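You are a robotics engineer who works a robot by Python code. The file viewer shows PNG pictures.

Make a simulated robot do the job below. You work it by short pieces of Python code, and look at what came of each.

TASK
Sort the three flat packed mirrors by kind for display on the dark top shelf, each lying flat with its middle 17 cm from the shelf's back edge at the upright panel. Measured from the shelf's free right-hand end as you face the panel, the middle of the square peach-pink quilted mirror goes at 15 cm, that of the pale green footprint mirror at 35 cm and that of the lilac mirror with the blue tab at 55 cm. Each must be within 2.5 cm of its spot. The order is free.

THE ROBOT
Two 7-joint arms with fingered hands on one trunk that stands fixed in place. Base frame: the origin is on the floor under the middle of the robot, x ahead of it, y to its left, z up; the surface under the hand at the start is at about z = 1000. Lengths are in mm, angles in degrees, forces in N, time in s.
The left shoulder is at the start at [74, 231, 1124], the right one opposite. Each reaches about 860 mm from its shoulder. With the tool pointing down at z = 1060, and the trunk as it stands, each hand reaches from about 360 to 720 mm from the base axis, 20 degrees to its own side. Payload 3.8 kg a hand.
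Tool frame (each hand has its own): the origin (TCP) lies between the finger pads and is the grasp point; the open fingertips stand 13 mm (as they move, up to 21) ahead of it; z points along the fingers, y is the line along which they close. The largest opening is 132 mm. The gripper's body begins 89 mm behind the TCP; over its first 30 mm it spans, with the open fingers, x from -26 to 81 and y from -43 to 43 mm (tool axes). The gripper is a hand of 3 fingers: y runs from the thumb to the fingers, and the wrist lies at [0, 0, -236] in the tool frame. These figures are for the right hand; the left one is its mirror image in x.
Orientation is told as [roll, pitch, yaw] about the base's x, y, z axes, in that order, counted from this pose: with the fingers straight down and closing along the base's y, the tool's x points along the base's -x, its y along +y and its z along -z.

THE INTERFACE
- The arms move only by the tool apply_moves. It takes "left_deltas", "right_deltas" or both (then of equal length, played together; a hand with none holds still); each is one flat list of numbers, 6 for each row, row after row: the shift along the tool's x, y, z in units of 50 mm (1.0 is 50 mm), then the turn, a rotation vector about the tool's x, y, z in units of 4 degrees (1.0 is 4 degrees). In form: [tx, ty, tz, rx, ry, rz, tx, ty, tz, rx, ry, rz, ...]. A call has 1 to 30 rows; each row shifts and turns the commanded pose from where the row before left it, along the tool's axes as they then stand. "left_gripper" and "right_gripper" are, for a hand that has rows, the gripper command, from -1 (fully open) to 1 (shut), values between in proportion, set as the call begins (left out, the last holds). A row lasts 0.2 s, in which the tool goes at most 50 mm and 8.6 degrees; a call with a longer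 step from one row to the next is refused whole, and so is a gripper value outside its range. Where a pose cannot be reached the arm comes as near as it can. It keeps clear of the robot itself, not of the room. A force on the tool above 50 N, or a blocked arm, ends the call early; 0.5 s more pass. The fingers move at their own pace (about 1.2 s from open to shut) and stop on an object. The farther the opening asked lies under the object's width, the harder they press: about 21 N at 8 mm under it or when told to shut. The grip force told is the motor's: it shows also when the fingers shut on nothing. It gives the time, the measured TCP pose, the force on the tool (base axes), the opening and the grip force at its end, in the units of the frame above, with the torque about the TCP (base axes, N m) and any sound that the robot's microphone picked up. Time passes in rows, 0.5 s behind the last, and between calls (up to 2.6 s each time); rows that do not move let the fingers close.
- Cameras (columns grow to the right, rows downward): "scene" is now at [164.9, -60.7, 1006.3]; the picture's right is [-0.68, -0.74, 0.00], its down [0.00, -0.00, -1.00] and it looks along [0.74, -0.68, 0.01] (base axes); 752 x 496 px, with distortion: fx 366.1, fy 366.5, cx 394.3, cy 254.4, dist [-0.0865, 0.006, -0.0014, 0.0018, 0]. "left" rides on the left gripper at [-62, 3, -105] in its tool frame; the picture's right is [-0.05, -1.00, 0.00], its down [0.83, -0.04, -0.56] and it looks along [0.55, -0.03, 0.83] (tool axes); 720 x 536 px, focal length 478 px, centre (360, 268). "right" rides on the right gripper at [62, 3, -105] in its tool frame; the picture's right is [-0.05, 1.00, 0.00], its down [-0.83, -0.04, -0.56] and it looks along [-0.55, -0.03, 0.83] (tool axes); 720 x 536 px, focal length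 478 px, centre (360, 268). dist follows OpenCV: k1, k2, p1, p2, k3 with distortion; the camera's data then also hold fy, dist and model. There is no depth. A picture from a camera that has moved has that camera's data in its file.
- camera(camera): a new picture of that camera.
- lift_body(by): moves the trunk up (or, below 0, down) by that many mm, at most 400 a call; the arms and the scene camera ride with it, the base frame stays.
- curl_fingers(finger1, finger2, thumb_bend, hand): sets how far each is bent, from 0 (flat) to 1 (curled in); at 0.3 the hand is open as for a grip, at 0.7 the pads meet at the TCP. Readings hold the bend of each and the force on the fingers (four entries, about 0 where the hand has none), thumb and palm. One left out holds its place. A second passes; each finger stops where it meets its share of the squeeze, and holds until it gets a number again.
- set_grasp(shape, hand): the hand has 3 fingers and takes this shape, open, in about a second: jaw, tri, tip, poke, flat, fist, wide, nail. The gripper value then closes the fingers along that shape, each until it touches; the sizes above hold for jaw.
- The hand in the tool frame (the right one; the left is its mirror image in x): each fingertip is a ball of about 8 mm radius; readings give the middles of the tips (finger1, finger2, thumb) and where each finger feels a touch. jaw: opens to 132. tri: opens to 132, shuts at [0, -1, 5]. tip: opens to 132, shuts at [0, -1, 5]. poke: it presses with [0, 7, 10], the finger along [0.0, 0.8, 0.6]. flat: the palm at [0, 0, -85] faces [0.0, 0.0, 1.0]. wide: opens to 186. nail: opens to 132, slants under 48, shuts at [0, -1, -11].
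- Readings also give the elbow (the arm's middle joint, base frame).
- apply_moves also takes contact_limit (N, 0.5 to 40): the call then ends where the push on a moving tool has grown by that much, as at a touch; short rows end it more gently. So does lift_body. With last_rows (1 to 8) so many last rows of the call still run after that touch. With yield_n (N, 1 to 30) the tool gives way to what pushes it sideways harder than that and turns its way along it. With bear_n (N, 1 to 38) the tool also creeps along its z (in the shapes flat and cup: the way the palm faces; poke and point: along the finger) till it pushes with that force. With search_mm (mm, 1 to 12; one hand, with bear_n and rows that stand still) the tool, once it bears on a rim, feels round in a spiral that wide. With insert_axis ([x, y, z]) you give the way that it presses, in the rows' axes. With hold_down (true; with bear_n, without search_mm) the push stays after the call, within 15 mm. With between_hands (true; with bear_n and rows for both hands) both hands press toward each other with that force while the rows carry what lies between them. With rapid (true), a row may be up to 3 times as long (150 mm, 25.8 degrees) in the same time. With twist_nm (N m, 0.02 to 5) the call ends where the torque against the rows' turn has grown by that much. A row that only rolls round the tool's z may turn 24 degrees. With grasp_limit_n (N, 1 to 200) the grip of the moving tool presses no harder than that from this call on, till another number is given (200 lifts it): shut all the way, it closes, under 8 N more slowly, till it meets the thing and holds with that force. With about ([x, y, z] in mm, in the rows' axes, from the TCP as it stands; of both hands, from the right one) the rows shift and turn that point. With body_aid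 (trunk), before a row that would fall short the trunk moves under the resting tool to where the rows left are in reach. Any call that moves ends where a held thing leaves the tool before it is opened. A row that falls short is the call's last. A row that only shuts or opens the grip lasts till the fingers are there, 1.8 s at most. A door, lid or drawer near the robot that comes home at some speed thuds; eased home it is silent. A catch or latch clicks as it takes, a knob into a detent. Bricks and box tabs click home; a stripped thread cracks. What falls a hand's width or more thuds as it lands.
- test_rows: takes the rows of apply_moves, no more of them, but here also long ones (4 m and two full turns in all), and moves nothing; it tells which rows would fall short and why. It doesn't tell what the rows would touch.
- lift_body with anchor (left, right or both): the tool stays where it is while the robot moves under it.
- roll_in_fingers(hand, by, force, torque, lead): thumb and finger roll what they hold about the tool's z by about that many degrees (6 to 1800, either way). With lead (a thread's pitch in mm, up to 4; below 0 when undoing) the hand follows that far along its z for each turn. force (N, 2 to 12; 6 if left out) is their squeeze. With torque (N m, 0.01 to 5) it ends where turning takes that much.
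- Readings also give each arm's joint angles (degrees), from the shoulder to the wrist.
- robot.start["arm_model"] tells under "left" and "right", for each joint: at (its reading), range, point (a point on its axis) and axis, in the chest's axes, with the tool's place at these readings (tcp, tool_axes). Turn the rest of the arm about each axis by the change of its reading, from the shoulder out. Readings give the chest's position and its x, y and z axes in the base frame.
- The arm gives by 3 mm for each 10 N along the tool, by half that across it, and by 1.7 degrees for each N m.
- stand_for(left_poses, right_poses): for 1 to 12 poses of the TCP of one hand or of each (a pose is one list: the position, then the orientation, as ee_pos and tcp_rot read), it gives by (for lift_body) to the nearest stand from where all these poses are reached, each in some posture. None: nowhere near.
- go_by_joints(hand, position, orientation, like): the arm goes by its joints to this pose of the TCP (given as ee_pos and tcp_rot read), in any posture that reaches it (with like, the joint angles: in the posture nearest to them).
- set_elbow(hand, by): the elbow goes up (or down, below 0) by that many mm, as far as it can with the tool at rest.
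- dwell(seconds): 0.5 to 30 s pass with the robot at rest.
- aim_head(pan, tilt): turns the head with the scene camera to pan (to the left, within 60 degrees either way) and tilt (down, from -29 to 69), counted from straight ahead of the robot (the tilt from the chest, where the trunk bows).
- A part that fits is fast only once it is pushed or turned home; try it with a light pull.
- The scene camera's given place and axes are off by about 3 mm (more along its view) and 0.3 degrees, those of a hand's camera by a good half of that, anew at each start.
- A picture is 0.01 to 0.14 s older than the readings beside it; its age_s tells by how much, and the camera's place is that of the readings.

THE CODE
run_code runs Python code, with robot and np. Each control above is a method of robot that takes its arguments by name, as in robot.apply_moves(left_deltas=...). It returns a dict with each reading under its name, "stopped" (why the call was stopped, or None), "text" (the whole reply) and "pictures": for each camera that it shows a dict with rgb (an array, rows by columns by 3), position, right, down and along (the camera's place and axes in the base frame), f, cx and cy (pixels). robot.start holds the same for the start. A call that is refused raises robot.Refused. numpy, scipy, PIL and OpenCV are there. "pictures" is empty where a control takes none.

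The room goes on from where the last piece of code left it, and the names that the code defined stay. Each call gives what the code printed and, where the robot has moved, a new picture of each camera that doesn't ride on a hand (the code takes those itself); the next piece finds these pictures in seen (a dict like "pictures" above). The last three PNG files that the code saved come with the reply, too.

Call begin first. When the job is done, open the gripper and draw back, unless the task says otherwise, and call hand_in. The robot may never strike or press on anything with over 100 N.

Request:
begin()

```text
The code runs in /workdir/runs/start0.
clock: 0.0
left_ee_pos: [303.6, -6.8, 1265.8]
left_tcp_rot: [-0.1, 0.0, 0.1]
left_contact_force: [0.0, 0.0, -0.8]
left_moment: [-0.01, 0.01, 0.0]
left_width: 132.1
left_gripper_force: 0.0
left_shape: jaw
left_bend: [0.3, 0.3, 0.3]
left_finger forces: [0.0, 0.1, 0.0, 0.0, 0.0, 0.1]
left_fingertips: [[-12.0, 74.4, 4.8], [12.7, 73.8, 4.8], [-0.5, -75.1, 4.2]]
left_joint angles: [156.1, 42.0, -63.0, 83.3, -44.5, 115.2, 3.3]
left_elbow: [295.5, 253.3, 1355.9]
right_ee_pos: [343.8, -399.5, 1234.5]
right_tcp_rot: [-0.1, 0.0, -0.1]
right_contact_force: [0.5, -0.5, -0.4]
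right_moment: [0.02, 0.03, -0.03]
right_width: 131.9
right_gripper_force: 0.1
right_shape: jaw
right_bend: [0.3, 0.3, 0.3]
right_finger forces: [0.0, 0.1, 0.0, 0.1, 0.0, 0.1]
right_fingertips: [[11.9, 74.0, 5.6], [-11.1, 73.7, 5.2], [0.4, -74.9, 3.7]]
right_joint angles: [36.5, 137.8, 13.2, 85.1, -41.9, 113.8, 107.0]
right_elbow: [86.0, -458.7, 1331.9]
trunk travel left (down, up): [-400.0, 82.0]
chest position: [33.1, -0.3, 1100.0]
chest axes: [[0.9148, 0.0002, -0.4039], [-0.0002, 1.0, 0.0], [0.4039, 0.0001, 0.9148]]
head pan, tilt: [-42.5, -0.4]
at 0 s; pictures: scene
```

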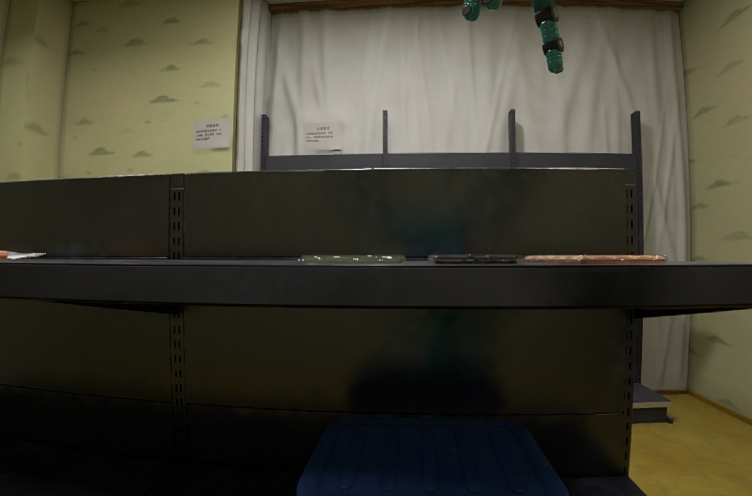

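```python
from PIL import Image
import json
def save(p,name): Image.fromarray(np.asarray(p['rgb']).astype(np.uint8)).save(name)
for k,v in robot.start.items():
    if k not in('pictures','text'): print(k,v)
for c in ['left','right']:
    r=robot.camera(camera=c)
    p=r['pictures'][c]; save(p,c+'.png')
    print({k:v for k,v in p.items() if k!='rgb'})
print({k:v for k,v in robot.start['pictures']['scene'].items() if k!='rgb'})
```

```text
stopped None
clock 0.0
left_ee_pos [303.6, -6.8, 1265.8]
left_tcp_rot [-0.1, 0.0, 0.1]
left_contact_force [0.0, 0.0, -0.8]
left_moment [-0.01, 0.01, 0.0]
left_width 132.1
left_gripper_force 0.0
left_shape jaw
left_bend [0.3, 0.3, 0.3]
left_finger forces [0.0, 0.1, 0.0, 0.0, 0.0, 0.1]
left_fingertips [[-12.0, 74.4, 4.8], [12.7, 73.8, 4.8], [-0.5, -75.1, 4.2]]
left_joint angles [156.1, 42.0, -63.0, 83.3, -44.5, 115.2, 3.3]
left_elbow [295.5, 253.3, 1355.9]
right_ee_pos [343.8, -399.5, 1234.5]
right_tcp_rot [-0.1, 0.0, -0.1]
right_contact_force [0.5, -0.5, -0.4]
right_moment [0.02, 0.03, -0.03]
right_width 131.9
right_gripper_force 0.1
right_shape jaw
right_bend [0.3, 0.3, 0.3]
right_finger forces [0.0, 0.1, 0.0, 0.1, 0.0, 0.1]
right_fingertips [[11.9, 74.0, 5.6], [-11.1, 73.7, 5.2], [0.4, -74.9, 3.7]]
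right_joint angles [36.5, 137.8, 13.2, 85.1, -41.9, 113.8, 107.0]
right_elbow [86.0, -458.7, 1331.9]
trunk travel left (down, up) [-400.0, 82.0]
chest position [33.1, -0.3, 1100.0]
chest axes [[0.9148, 0.0002, -0.4039], [-0.0002, 1.0, 0.0], [0.4039, 0.0001, 0.9148]]
head pan, tilt [-42.5, -0.4]
arm_model {'left': {'at': [156.1, 42.04, -62.98, 83.31, -44.53, 115.16, 3.29], 'range': [[-66.0, 170.0], [-23.0, 147.0], [-147.0, 147.0], [2.0, 144.0], [-164.0, 164.0], [-115.0, 115.0], [-172.0, 172.0]], 'point': [[20.0, 173.9, 0.0], [28.3, 231.4, 37.3], [63.8, 246.5, 126.0], [139.0, 254.3, 340.7], [129.8, 176.1, 401.8], [85.5, -6.7, 476.5], [107.7, -6.7, 426.2]], 'axis': [[0.0, -0.9553, -0.2955], [-0.9143, -0.1197, 0.3871], [-0.3676, -0.1564, -0.9167], [0.8918, -0.3388, -0.2998], [0.219, 0.9032, -0.3691], [0.9133, -0.0567, 0.4032], [-0.4038, 0.0011, 0.9148]], 'slides': [False, False, False, False, False, False, False], 'tcp': [181.0, -6.9, 260.3], 'tool_axes': [[-0.9148, -0.0007, -0.4038], [-0.0002, 1.0, -0.0013], [0.4038, -0.0011, -0.9148]]}, 'right': {'at': [36.55, 137.83, 13.18, 85.14, -41.89, 113.77, 107.04], 'range': [[-66.0, 170.0], [-23.0, 147.0], [-147.0, 147.0], [2.0, 144.0], [-164.0, 164.0], [-115.0, 115.0], [-172.0, 172.0]], 'point': [[20.0, -173.9, 0.0], [32.2, -241.7, 3.8], [2.8, -309.5, 66.3], [-46.0, -458.0, 231.7], [4.1, -453.9, 317.9], [133.0, -399.6, 464.1], [155.3, -399.6, 413.8]], 'axis': [[0.0, -0.9553, 0.2955], [-0.8034, -0.176, -0.5689], [-0.3035, -0.701, 0.6454], [-0.682, 0.6328, 0.3666], [0.6373, 0.2683, 0.7224], [-0.2682, 0.9561, -0.1185], [0.4043, 0.0001, -0.9146]], 'slides': [False, False, False, False, False, False, False], 'tcp': [228.6, -399.6, 247.9], 'tool_axes': [[-0.9146, -0.0002, -0.4043], [-0.0002, 1.0, 0.0], [0.4043, 0.0001, -0.9146]]}}
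{'position': array([ 365.5,   -3.1, 1371.6]), 'right': array([ 5.460e-02, -9.985e-01,  6.000e-04]), 'down': array([-0.8303, -0.0451,  0.5555]), 'along': array([-0.5547, -0.0307, -0.8315]), 'f': 478.5, 'cx': 360.0, 'cy': 268.0, 'age_s': 0.081}
{'position': array([ 284.3, -395.6, 1339.8]), 'right': array([ 5.220e-02,  9.987e-01, -4.000e-04]), 'down': array([ 0.8303, -0.0432,  0.5557]), 'along': array([ 0.5548, -0.0293, -0.8315]), 'f': 478.5, 'cx': 360.0, 'cy': 268.0, 'age_s': 0.096}
{'position': array([ 164.9,  -60.7, 1006.3]), 'right': array([-0.6761, -0.7368,  0.    ]), 'down': array([ 0.0045, -0.0041, -1.    ]), 'along': array([ 0.7368, -0.6761,  0.0061]), 'f': 366.1, 'cx': 394.3, 'cy': 254.4, 'fy': 366.5, 'dist': array([-0.0865,  0.006 , -0.0014,  0.0018,  0.    ]), 'model': 'radial', 'age_s': 0.089}
at 0 s; pictures: left.png, right.png
```

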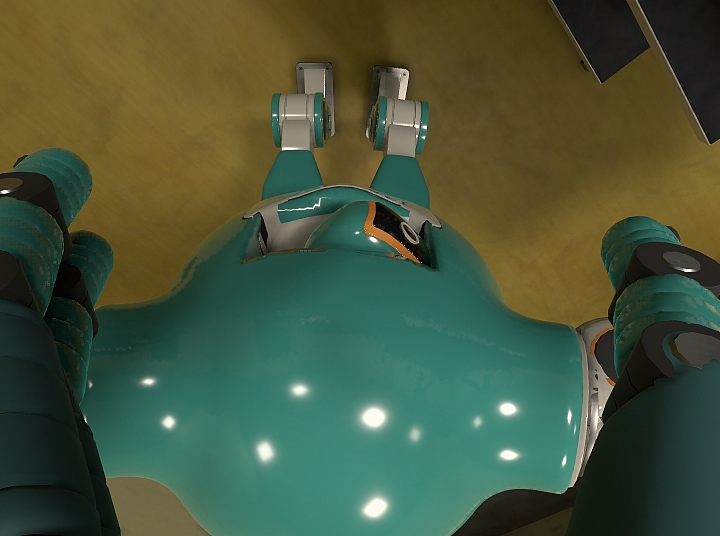

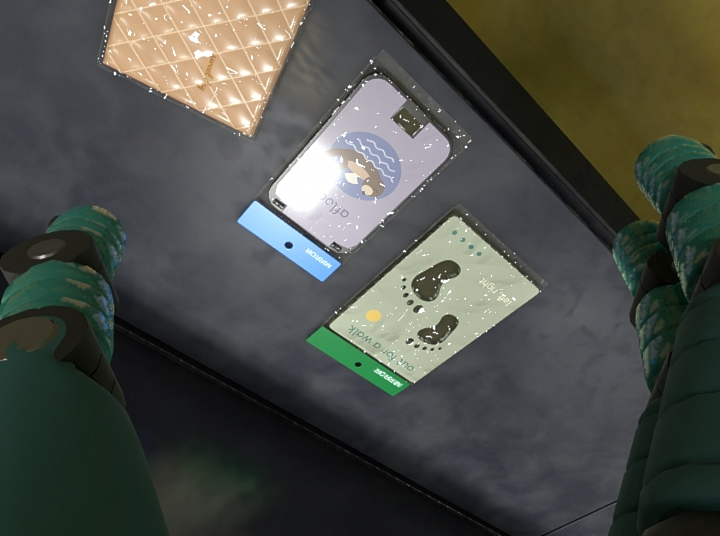

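```python
import cv2
from scipy.spatial.transform import Rotation as Rot
def ray(p,u,v):
    if 'dist' in p:
        K=np.array([[p['f'],0,p['cx']],[0,p['fy'],p['cy']],[0,0,1.]])
        x,y=cv2.undistortPoints(np.array([[[u,v]]],float),K,np.array(p['dist']))[0,0]
    else:
        x,y=(u-p['cx'])/p['f'],(v-p['cy'])/p['f']
    d=np.array(p['along'])+x*np.array(p['right'])+y*np.array(p['down'])
    return np.array(p['position'],float),d/np.linalg.norm(d)
def onz(p,u,v,z=1000):
    o,d=ray(p,u,v); return o+d*(z-o[2])/d[2]
def proj(p,X):
    X=np.asarray(X,float); D=X-np.array(p['position'])
    z=D@np.array(p['along']); x=D@np.array(p['right'])/z; y=D@np.array(p['down'])/z
    if 'dist' in p:
        k1,k2,p1,p2,k3=p['dist']; r2=x*x+y*y; k=1+k1*r2+k2*r2*r2+k3*r2**3
        x,y=x*k+2*p1*x*y+p2*(r2+2*x*x), y*k+p1*(r2+2*y*y)+2*p2*x*y
        return np.stack([p['cx']+p['f']*x,p['cy']+p['fy']*y],-1),z
    return np.stack([p['cx']+p['f']*x,p['cy']+p['f']*y],-1),z
def tri(obs):
    A=np.zeros((3,3));b=np.zeros(3)
    for p,u,v in obs:
        o,d=ray(p,u,v);M=np.eye(3)-np.outer(d,d);A+=M;b+=M@o
    X=np.linalg.solve(A,b)
    return X,[np.round(proj(p,X)[0]-[u,v],1) for p,u,v in obs]
def cam(c,name=None):
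    p=robot.camera(camera=c)['pictures'][c]
    if name: save(p,name+'.png')
    return p
R0=cam('right')
for n,(u,v) in dict(pe1=(104,62),pe2=(253,135),li1=(238,221),li2=(325,281),li3=(470,140),li4=(384,50),g1=(306,339),g2=(397,396),g3=(547,285),g4=(459,206),back1=(115,320),back2=(505,535),front1=(375,0),front2=(610,250)).items():
    print(n,onz(R0,u,v).round(0))
r=robot.lift_body(by=80);print(r['text'])
r=robot.aim_head(pan=-50,tilt=15)
```

```text
pe1 [ 338. -569. 1000.]
pe2 [ 392. -479. 1000.]
li1 [ 461. -503. 1000.]
li2 [ 523. -439. 1000.]
li3 [ 404. -322. 1000.]
li4 [ 340. -383. 1000.]
g1 [ 589. -463. 1000.]
g2 [ 673. -378. 1000.]
g3 [ 537. -245. 1000.]
g4 [ 457. -327. 1000.]
back1 [ 557. -636. 1000.]
back2 [ 958. -233. 1000.]
front1 [ 311. -388. 1000.]
front2 [ 504. -199. 1000.]
clock: 1.5
left_ee_pos: [308.2, -6.7, 1342.6]
left_tcp_rot: [0.0, 0.6, 0.0]
left_contact_force: [0.1, -0.4, -0.3]
left_moment: [-0.04, 0.05, 0.02]
left_width: 132.1
left_gripper_force: 0.0
left_shape: jaw
left_bend: [0.3, 0.3, 0.3]
left_finger forces: [0.1, 0.0, 0.1, 0.1, 0.1, 0.1]
left_fingertips: [[-12.0, 74.4, 4.8], [12.7, 73.8, 4.8], [-0.5, -75.1, 4.2]]
left_joint angles: [136.8, 38.2, -63.8, 76.2, -49.3, 115.2, -6.6]
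left_elbow: [254.5, 249.6, 1434.1]
right_ee_pos: [346.0, -400.3, 1312.8]
right_tcp_rot: [-0.1, 0.4, 0.1]
right_contact_force: [-0.5, 0.1, 0.3]
right_moment: [-0.04, -0.02, -0.01]
right_width: 131.9
right_gripper_force: 0.1
right_shape: jaw
right_bend: [0.3, 0.3, 0.3]
right_finger forces: [0.1, 0.1, 0.0, 0.0, 0.1, 0.1]
right_fingertips: [[11.9, 74.0, 5.6], [-11.1, 73.7, 5.2], [0.4, -74.9, 3.7]]
right_joint angles: [0.8, 147.1, 16.5, 75.3, -34.7, 105.1, 95.6]
right_elbow: [66.3, -412.0, 1446.9]
trunk travel left (down, up): [-480.0, 2.0]
chest position: [-14.7, 1.2, 1183.3]
chest axes: [[0.9917, 0.0, -0.1288], [-0.0001, 1.0, -0.0002], [0.1288, 0.0002, 0.9917]]
head pan, tilt: [-42.5, -0.3]
at 3 s; pictures: scene
```

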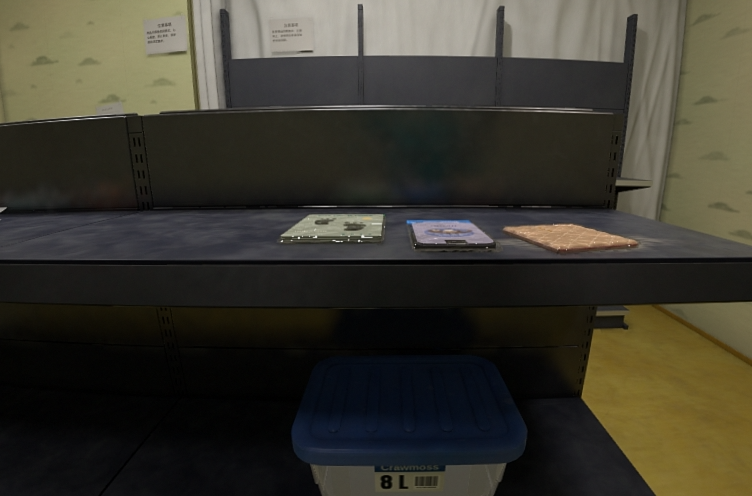

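```python
S1=seen['scene']
print({k:v for k,v in S1.items() if k!='rgb'})
R1=cam('right','R1')
print({k:v for k,v in R1.items() if k!='rgb'})
r=robot.aim_head(pan=-60,tilt=15)
S2=cam('scene')
print({k:v for k,v in S2.items() if k!='rgb'})
Image.fromarray(S2['rgb']).resize((1504,992),Image.LANCZOS).save('S2.png')
```

```text
{'position': array([ 173.2,  -67.1, 1091.3]), 'right': array([-0.7185, -0.6955,  0.    ]), 'down': array([-0.1796,  0.1856, -0.9661]), 'along': array([ 0.6719, -0.6942, -0.2583]), 'f': 366.1, 'cx': 394.3, 'cy': 254.4, 'fy': 366.5, 'dist': array([-0.0865,  0.006 , -0.0014,  0.0018,  0.    ]), 'model': 'radial', 'age_s': 0.101}
{'position': array([ 282.9, -396.3, 1419.8]), 'right': array([ 0.0512,  0.9987, -0.0013]), 'down': array([ 0.8309, -0.0418,  0.5547]), 'along': array([ 0.554 , -0.0295, -0.832 ]), 'f': 478.5, 'cx': 360.0, 'cy': 268.0, 'age_s': 0.074}
{'position': array([ 173.2,  -67.1, 1091.3]), 'right': array([-0.7186, -0.6955,  0.    ]), 'down': array([-0.1797,  0.1856, -0.9661]), 'along': array([ 0.6718, -0.6942, -0.2584]), 'f': 366.1, 'cx': 394.3, 'cy': 254.4, 'fy': 366.5, 'dist': array([-0.0865,  0.006 , -0.0014,  0.0018,  0.    ]), 'model': 'radial', 'age_s': 0.101}
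at 4 s; pictures: scene, R1.png, S2.png
```

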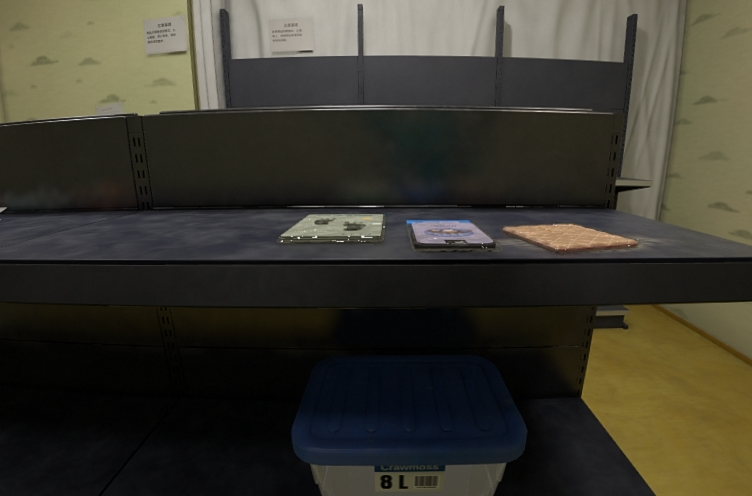

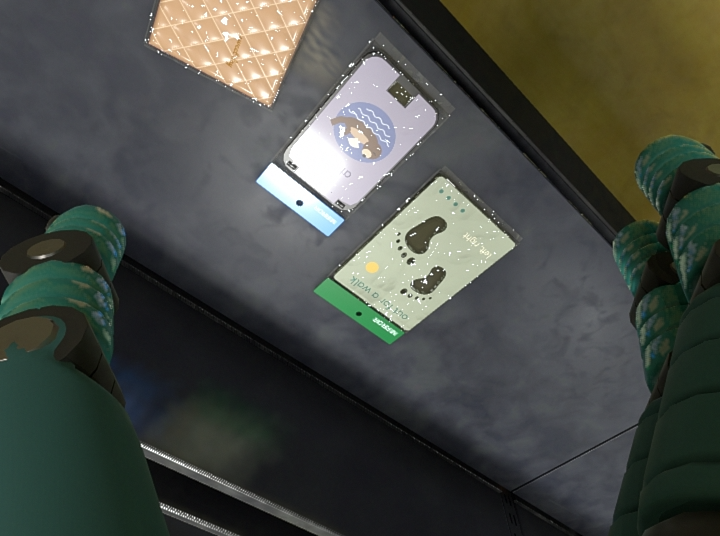

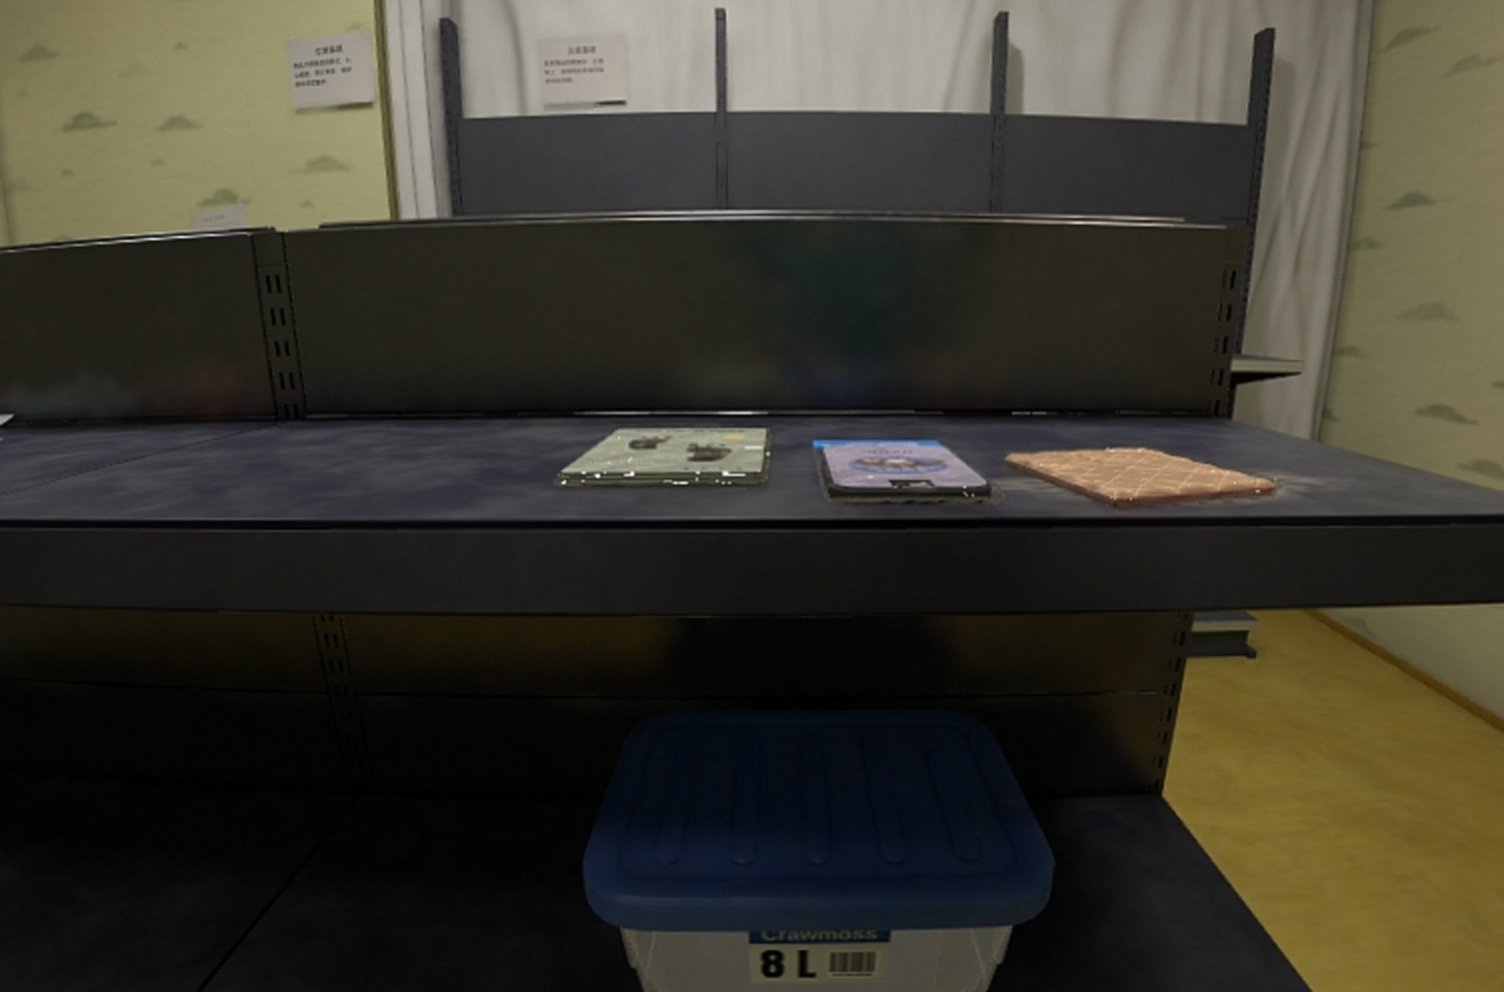

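```python
print(r['text'][-200:])
print('hole green',tri([(R0,358,364.5),(R1,359,313.5)]))
print('hole blue',tri([(R0,288.5,245),(R1,299,202.5)]))
print('green corner FL',tri([(R0,547,285),(R1,522,238),(S2,555/2,486/2)]))
print('green corner FR',tri([(R0,459,206),(R1,444,167),(S2,768/2,486/2)]))
print('blue tab corner',tri([(R0,325,281),(R1,328,236),(S2,813/2,440/2)]))
print('peach corner',tri([(R0,253,135),(R1,271,105),(S2,1005/2,456/2)]))
for n,(u,v) in dict(backR=(1230,419),backL=(290,420),rightedge=(1503,490),frontR=(1503,515),frontL=(0,518),frontM=(750,519)).items():
    print(n,onz(S2,u/2,v/2).round(0))
for n,(u,v) in dict(b1=(0,183),b2=(125,257),b3=(510,492),seam=(637,425),f1=(378,0),f2=(612,245)).items():
    print(n,onz(R1,u,v).round(0))
```

```text
unk travel left (down, up): [-480.0, 2.0]
chest position: [-16.7, 0.2, 1182.6]
chest axes: [[0.992, 0.0, -0.1262], [0.0, 1.0, 0.0], [0.1262, 0.0, 0.992]]
head pan, tilt: [-45.9, 15.0]
cut short: leg 1
hole green (array([ 617.63330319, -415.09203194, 1007.66611188]), [array([-0. , -0.1]), array([0., 0.])])
hole blue (array([ 478.52571858, -463.81653064, 1010.78139295]), [array([-0.7, -0.2]), array([0.6, 0.2])])
green corner FL (array([ 530.17448387, -249.60187694, 1005.1661512 ]), [array([-1.9, -3.1]), array([-2. , -0.7]), array([-3.8, -2.5])])
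green corner FR (array([ 450.63600642, -330.14986914, 1004.4941428 ]), [array([-2.8, -4.2]), array([-1.6, -1.8]), array([-5. , -2.5])])
blue tab corner (array([ 515.94249329, -440.31321637, 1007.19869274]), [array([-3.2, -1.9]), array([ 0.2, -1.7]), array([-2.7, -1.2])])
peach corner (array([ 387.89216093, -477.78041201, 1006.88513384]), [array([-1.8, -2.6]), array([-0.4, -0.9]), array([-2.2, -0.5])])
backR [ 339. -835. 1000.]
backL [ 982. -215. 1000.]
rightedge [ 138. -632. 1000.]
frontR [ 141. -554. 1000.]
frontL [ 689.  -13. 1000.]
frontM [ 411. -287. 1000.]
b1 [ 449. -746. 1000.]
b2 [ 536. -654. 1000.]
b3 [ 986. -203. 1000.]
seam [ 835.  -51. 1000.]
f1 [ 316. -385. 1000.]
f2 [ 547. -153. 1000.]
at 4 s; pictures: none, as the robot has not moved
```

```python
B0=np.diag([-1.,1,-1])
def Rm(rpy): return Rot.from_euler('xyz',rpy,degrees=True).as_matrix()@B0
def rpy_of(R): return Rot.from_matrix(R@B0).as_euler('xyz',degrees=True)
last=None
def rd():
    global last
    last=robot.dwell(seconds=0.5); return last
def pose(h='right',r=None):
    r=r or last
    return np.array(r[h+'_ee_pos'],float),Rm(r[h+'_tcp_rot'])
def rows_to(p0,R0_,p1,R1_,step=40,ang=7,nmin=1):
    rv=Rot.from_matrix(R0_.T@R1_).as_rotvec()
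    n=int(max(nmin,np.ceil(np.linalg.norm(p1-p0)/step),np.ceil(np.degrees(np.linalg.norm(rv))/ang)))
    rows=[];R=R0_.copy();dR=Rot.from_rotvec(rv/n).as_matrix()
    for i in range(n):
        rows.append(list(R.T@(p1-p0)/n/50)+list(np.degrees(rv/n)/4)); R=R@dR
    return rows
def flat(rows): return [float(x) for r in rows for x in r]
def brief(r,h='right'):
    print('stop:',r['stopped'],'| pos',r[h+'_ee_pos'],'rot',r[h+'_tcp_rot'],'F',r[h+'_contact_force'],'w',r[h+'_width'],'gf',r[h+'_gripper_force'],'\n   joints',r[h+'_joint angles'],'elbow',r[h+'_elbow'],'chest',r['chest position'])
def move(p1,rpy,h='right',step=40,ang=7,test=False,quiet=False,**kw):
    global last
    p0,R0_=pose(h); R1_=Rm(rpy) if np.ndim(rpy)==1 else rpy
    rows=rows_to(p0,R0_,np.array(p1,float),R1_,step,ang)
    if test:
        t=robot.test_rows(**{h+'_deltas':flat(rows)}); print(t['text']); return t
    for i in range(0,len(rows),30):
        last=robot.apply_moves(**{h+'_deltas':flat(rows[i:i+30])},**kw)
        if last['stopped']: break
    if not quiet: brief(last,h)
    return last
rd(); brief(last)
for P in ([334,-618,1010],[475,-476,1010],[616,-334,1010],[564,-353,1010]):
    print(P,robot.stand_for(right_poses=[P+[0,0,-45]])['text'])
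move([330,-500,1290],[0,0,-45],test=True)
```

```text
stop: None | pos [343.6, -399.2, 1314.7] rot [0.0, 0.1, 0.1] F [0.2, -0.1, -0.1] w 131.9 gf 0.1 
   joints [1.2, 147.0, 16.4, 75.3, -34.7, 105.2, 95.7] elbow [62.4, -413.1, 1450.1] chest [-16.7, 0.2, 1182.6]
[334, -618, 1010] by: -100.0
[475, -476, 1010] by: -100.0
[616, -334, 1010] by: None
[564, -353, 1010] by: -100.0
every row is in reach
right fingertips at the last pose, as now bent (base frame): [[373.0, -440.0, 1286.0], [390.0, -457.0, 1286.0], [276.0, -553.0, 1287.0]]
at 4 s; pictures: scene
```

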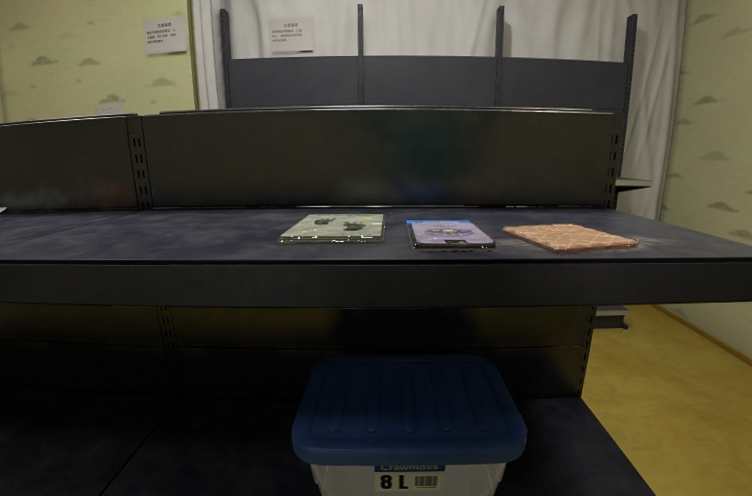

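```python
move([280,-540,1290],[0,0,-45])
R2=cam('right','R2')
```

```text
stop: None | pos [277.0, -543.0, 1291.7] rot [0.2, 0.1, -45.1] F [-0.3, -0.2, 0.1] w 131.9 gf 0.0 
   joints [22.3, 135.0, -7.0, 74.2, -48.3, 109.6, 124.9] elbow [11.7, -473.4, 1411.0] chest [-16.0, 0.4, 1182.1]
at 6 s; pictures: scene, R2.png
```

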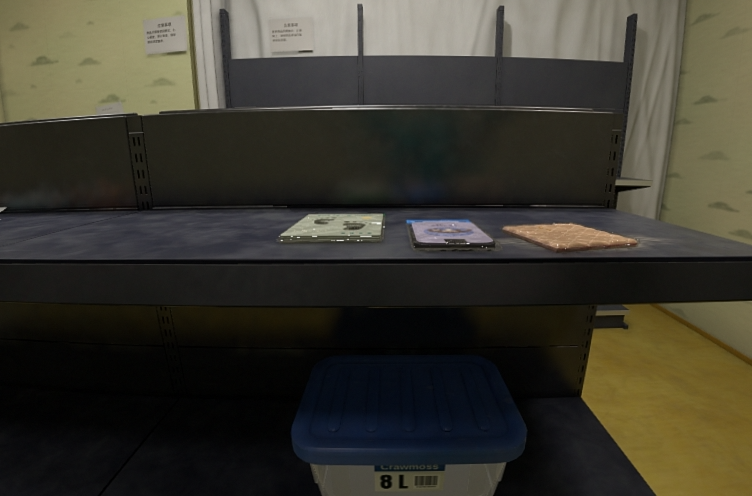

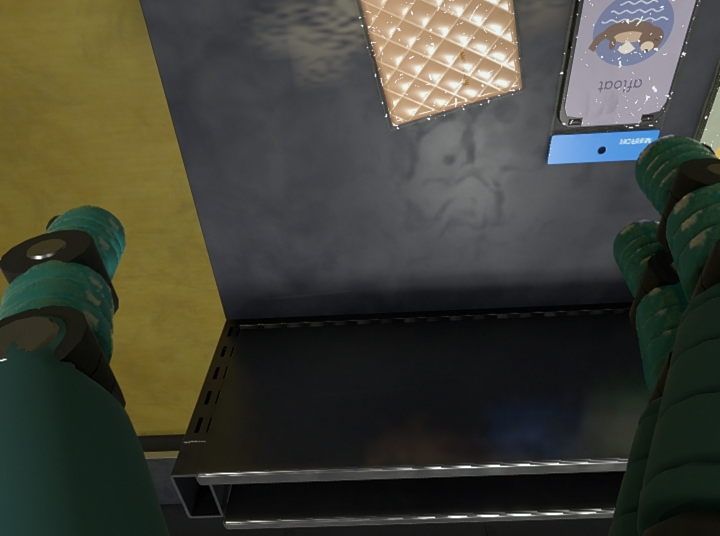

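```python
t=move([300,-500,1270],[0,22,-45],test=True)
move([300,-500,1270],[0,22,-45])
R3=cam('right','R3')
move([420,-370,1270],[0,22,-45])
R4=cam('right','R4')
```

```text
right hand would fall short: row 4 (row 4: joint 2, 6 at its end (1 is at the shoulder); short by 5.0 mm and 2.0 degrees; another posture of the arm reaches the last pose; with body_aid the robot looks for a place from which the rows are in reach)
right fingertips at the last pose, as now bent (base frame): [[345.0, -436.0, 1269.0], [361.0, -452.0, 1260.0], [248.0, -549.0, 1265.0]]
stop: None | pos [299.3, -502.6, 1269.8] rot [0.3, 19.6, -45.0] F [0.1, -0.9, -0.5] w 131.9 gf 0.1 
   joints [-8.1, 146.6, -7.7, 59.4, -21.3, 115.2, 112.7] elbow [94.7, -425.0, 1430.6] chest [-14.2, 0.3, 1180.8]
stop: None | pos [328.7, -466.1, 1267.0] rot [0.0, 20.1, -45.0] F [0.3, -0.4, 1.1] w 131.9 gf 0.1 
   joints [-14.0, 147.5, 3.0, 58.5, -20.6, 115.2, 119.7] elbow [116.8, -419.3, 1429.1] chest [-16.3, 0.5, 1179.9]
at 8 s; pictures: scene, R3.png, R4.png
```

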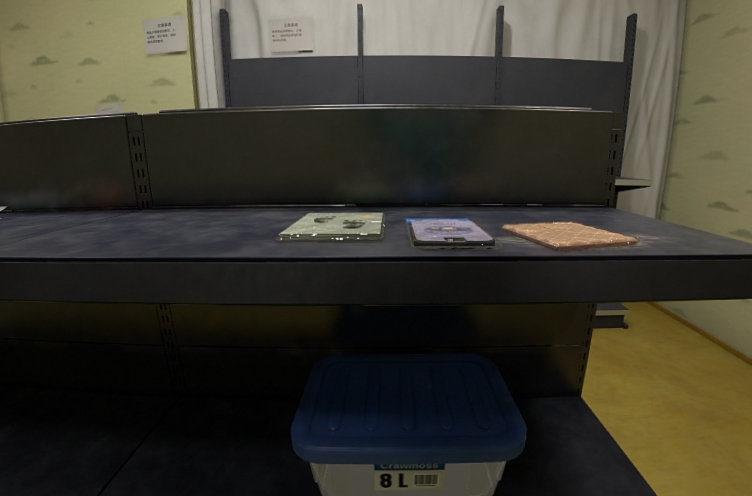

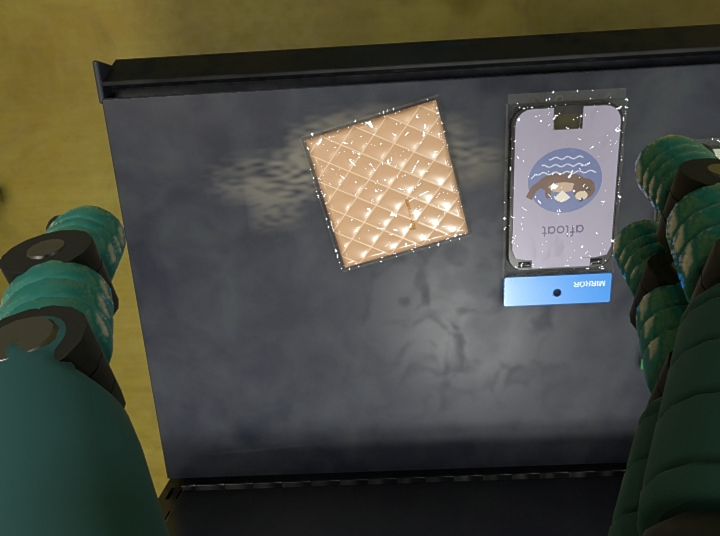

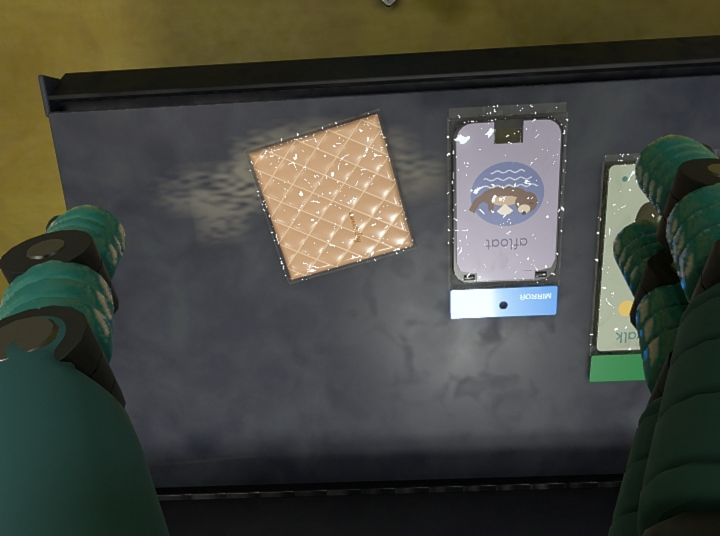

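```python
print(last['text'][-700:])
def crop(p,box,name,s=4,gain=1.0):
    im=Image.fromarray(np.clip(np.asarray(p['rgb']).astype(float)*gain,0,255).astype(np.uint8)).crop(box)
    im=im.resize((im.width*s,im.height*s),Image.BICUBIC); im.save(name+'.png')
crop(R2,(160,270,340,400),'a',6,3)
crop(R3,(120,420,300,536),'b',6,3)
crop(R3,(60,30,240,160),'c',6,2)
```

```text
force: 0.1
right_shape: jaw
right_bend: [0.3, 0.3, 0.3]
right_finger forces: [0.0, 0.0, 0.0, 0.0, 0.0, 0.1]
right_fingertips: [[11.9, 74.0, 5.6], [-11.1, 73.7, 5.2], [0.4, -74.9, 3.7]]
right_joint angles: [-14.0, 147.5, 3.0, 58.5, -20.6, 115.2, 119.7]
right_elbow: [116.8, -419.3, 1429.1]
right hand out of reach, approached as far as the arm can: row 2 (row 2: joint 2, 6 at its end (1 is at the shoulder); short by 23.0 mm and 1.0 degrees)
right joints allow a turn about the tool's z of: [50.0, -290.0]
trunk travel left (down, up): [-480.0, 2.0]
chest position: [-16.3, 0.5, 1179.9]
chest axes: [[0.9907, 0.0, -0.1362], [0.0, 1.0, 0.0002], [0.1362, -0.0002, 0.9907]]
head pan, tilt: [-45.9, 15.0]
at 8 s; pictures: a.png, b.png, c.png
```

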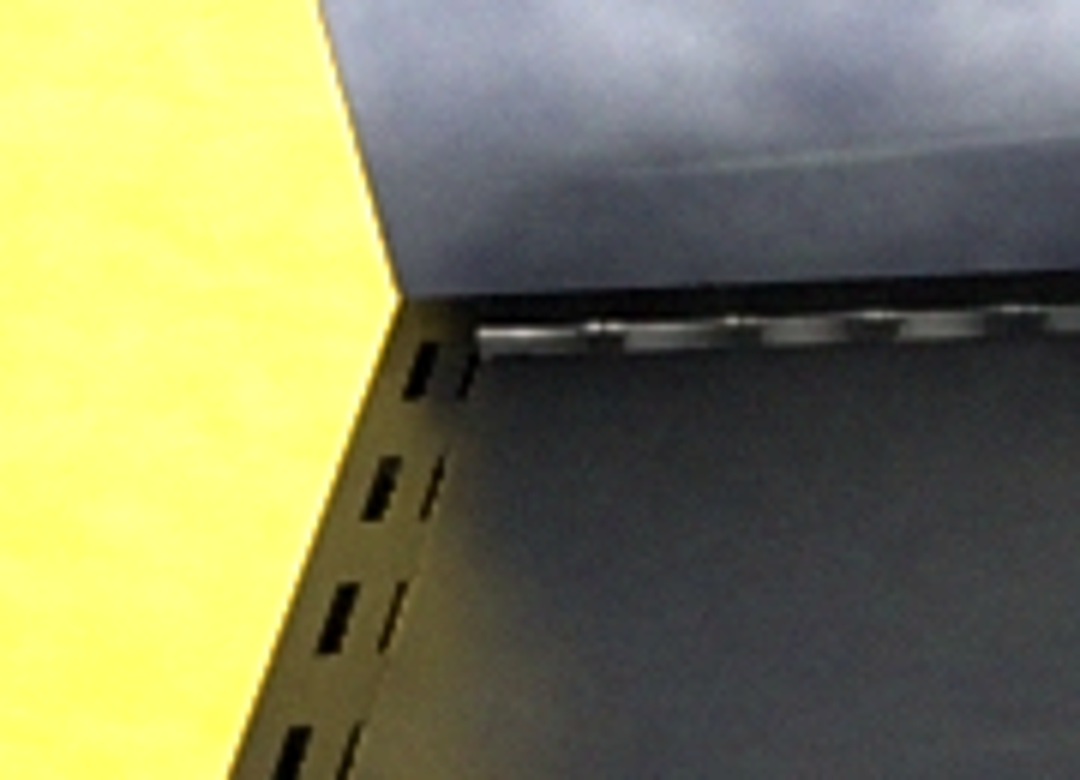

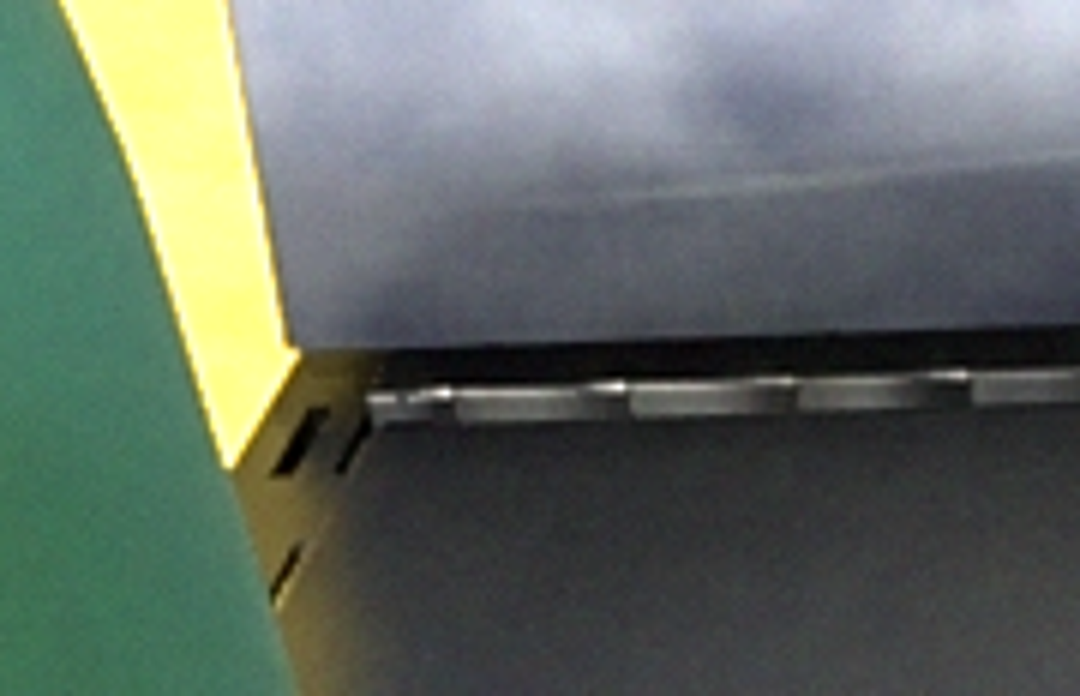

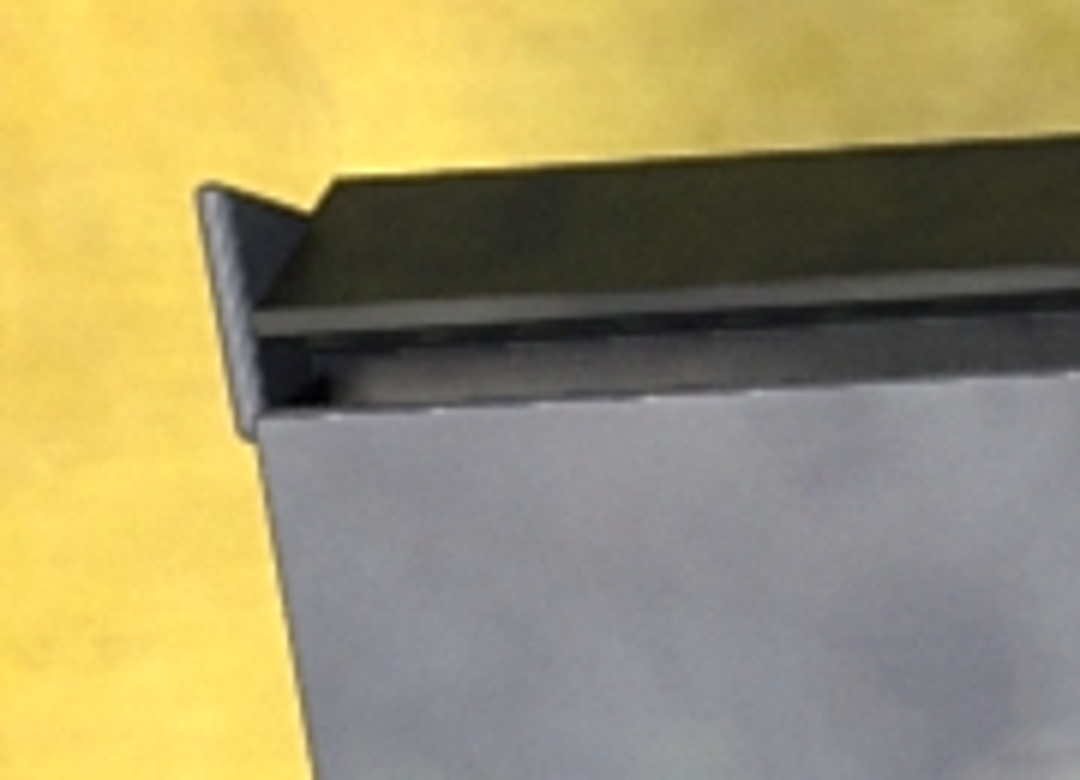

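```python
c2=(160+402/6-.5,270+298/6-.5); c3=(120+290/6-.5,420+348/6-.5)
print(tri([(R2,*c2),(R3,*c3),(S2,1231/2,419/2)]))
print(onz(R2,*c2),onz(R3,*c3))
print('front corner',onz(R3,60+258/6-.5,30+420/6-.5),onz(R4,50,112))
print('hole blue',tri([(R0,288.5,245),(R1,299,202.5),(R2,601.5,150),(R3,556.5,292.5),(R4,503,305.5)]))
print('peach c',tri([(R0,253,135),(R1,271,105),(R2,522,89),(R3,468,233),(R4,413,245)]))
for p,pts in ((R2,[(630,302.5)]),(R3,[(620,464)]),(R4,[(615,474)]),(R1,[(510,490),(0,180)])):
    for q in pts: print(onz(p,*q).round(1))
for p,pts in ((R2,[(140,0)]),(R3,[(135,280)]),(R4,[(65,205)])):
    for q in pts: print(onz(p,*q).round(1))
```

```text
(array([ 346.39202692, -835.55445166, 1000.09018962]), [array([-3.4, -2. ]), array([-4.2, -1.6]), array([-4.7, -0.5])])
[ 350.58261869 -835.54316092 1000.        ] [ 350.46200564 -834.28791389 1000.        ]
front corner [ 109.73546337 -594.03165119 1000.        ] [ 111.53244461 -592.07102633 1000.        ]
hole blue (array([ 483.12754164, -464.67883357, 1003.98588304]), [array([0. , 0.3]), array([1. , 1.5]), array([ 0.8, -0.8]), array([-0.7,  0.6]), array([-2.4, -0.6])])
peach c (array([ 392.56039098, -478.32408215, 1001.84724799]), [array([-0. ,  1.6]), array([0.8, 3.1]), array([-0.2, -2.6]), array([-1. , -0.2]), array([-2.1, -0.3])])
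[ 651.3 -536.8 1000. ]
[ 652.1 -536.5 1000. ]
[ 680.6 -507.6 1000. ]
[ 980.5 -203.4 1000. ]
[ 446.1 -744.2 1000. ]
[ 140.  -624.7 1000. ]
[ 213.6 -696.1 1000. ]
[ 161.2 -645.  1000. ]
at 8 s; pictures: none, as the robot has not moved
```

```python
O=np.array([350.5,-835.,0]); a=np.radians(45.05); U=np.array([np.cos(a),np.sin(a),0]); M=np.array([-np.sin(a),np.cos(a),0])
def W(s,d,z): return O+s*U+d*M+np.array([0,0,z])
def SD(X): X=np.asarray(X,float); return np.array([(X-O)@U,(X-O)@M,X[2]]).round(1)
def ortho(p,name,z=1005,s0=-20,s1=700,d0=-20,d1=370,k=2,gain=1.2,grid=50):
    # picture as seen when facing the panel: s grows to the left, d grows downward
    ss=s1-np.arange(int((s1-s0)*k))/k; dd=d0+np.arange(int((d1-d0)*k))/k
    S,D=np.meshgrid(ss,dd)
    X=O+S[...,None]*U+D[...,None]*M+np.array([0,0,z])
    uv,zz=proj(p,X); uv[zz<0]=-1
    im=cv2.remap(np.asarray(p['rgb']).astype(np.uint8),uv[...,0].astype(np.float32),uv[...,1].astype(np.float32),cv2.INTER_CUBIC)
    im=np.clip(im*gain,0,255).astype(np.uint8).copy()
    if grid:
        ov=im.copy()
        for s in range(int(np.ceil(s0/grid))*grid,s1,grid):
            x=int((s1-s)*k); cv2.line(ov,(x,0),(x,im.shape[0]),(255,255,0),1); cv2.putText(im,str(s),(x+2,12),0,0.45,(255,255,0),1);cv2.putText(ov,str(s),(x+2,12),0,0.45,(255,255,0),1)
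        for d in range(int(np.ceil(d0/grid))*grid,d1,grid):
            y=int((d-d0)*k); cv2.line(ov,(0,y),(im.shape[1],y),(255,255,0),1); cv2.putText(im,str(d),(2,y-2),0,0.45,(255,255,0),1);cv2.putText(ov,str(d),(2,y-2),0,0.45,(255,255,0),1)
        im=cv2.addWeighted(im,0.65,ov,0.35,0)
    for s in (150,350,550):
        cv2.circle(im,(int((s1-s)*k),int((170-d0)*k)),int(25*k),(255,0,0),1)
    if name: Image.fromarray(im).save(name+'.png')
    return im
ortho(R1,'o1');ortho(R4,'o4');ortho(R0,'o0');
```

```text
at 8 s; pictures: o1.png, o4.png, o0.png
```

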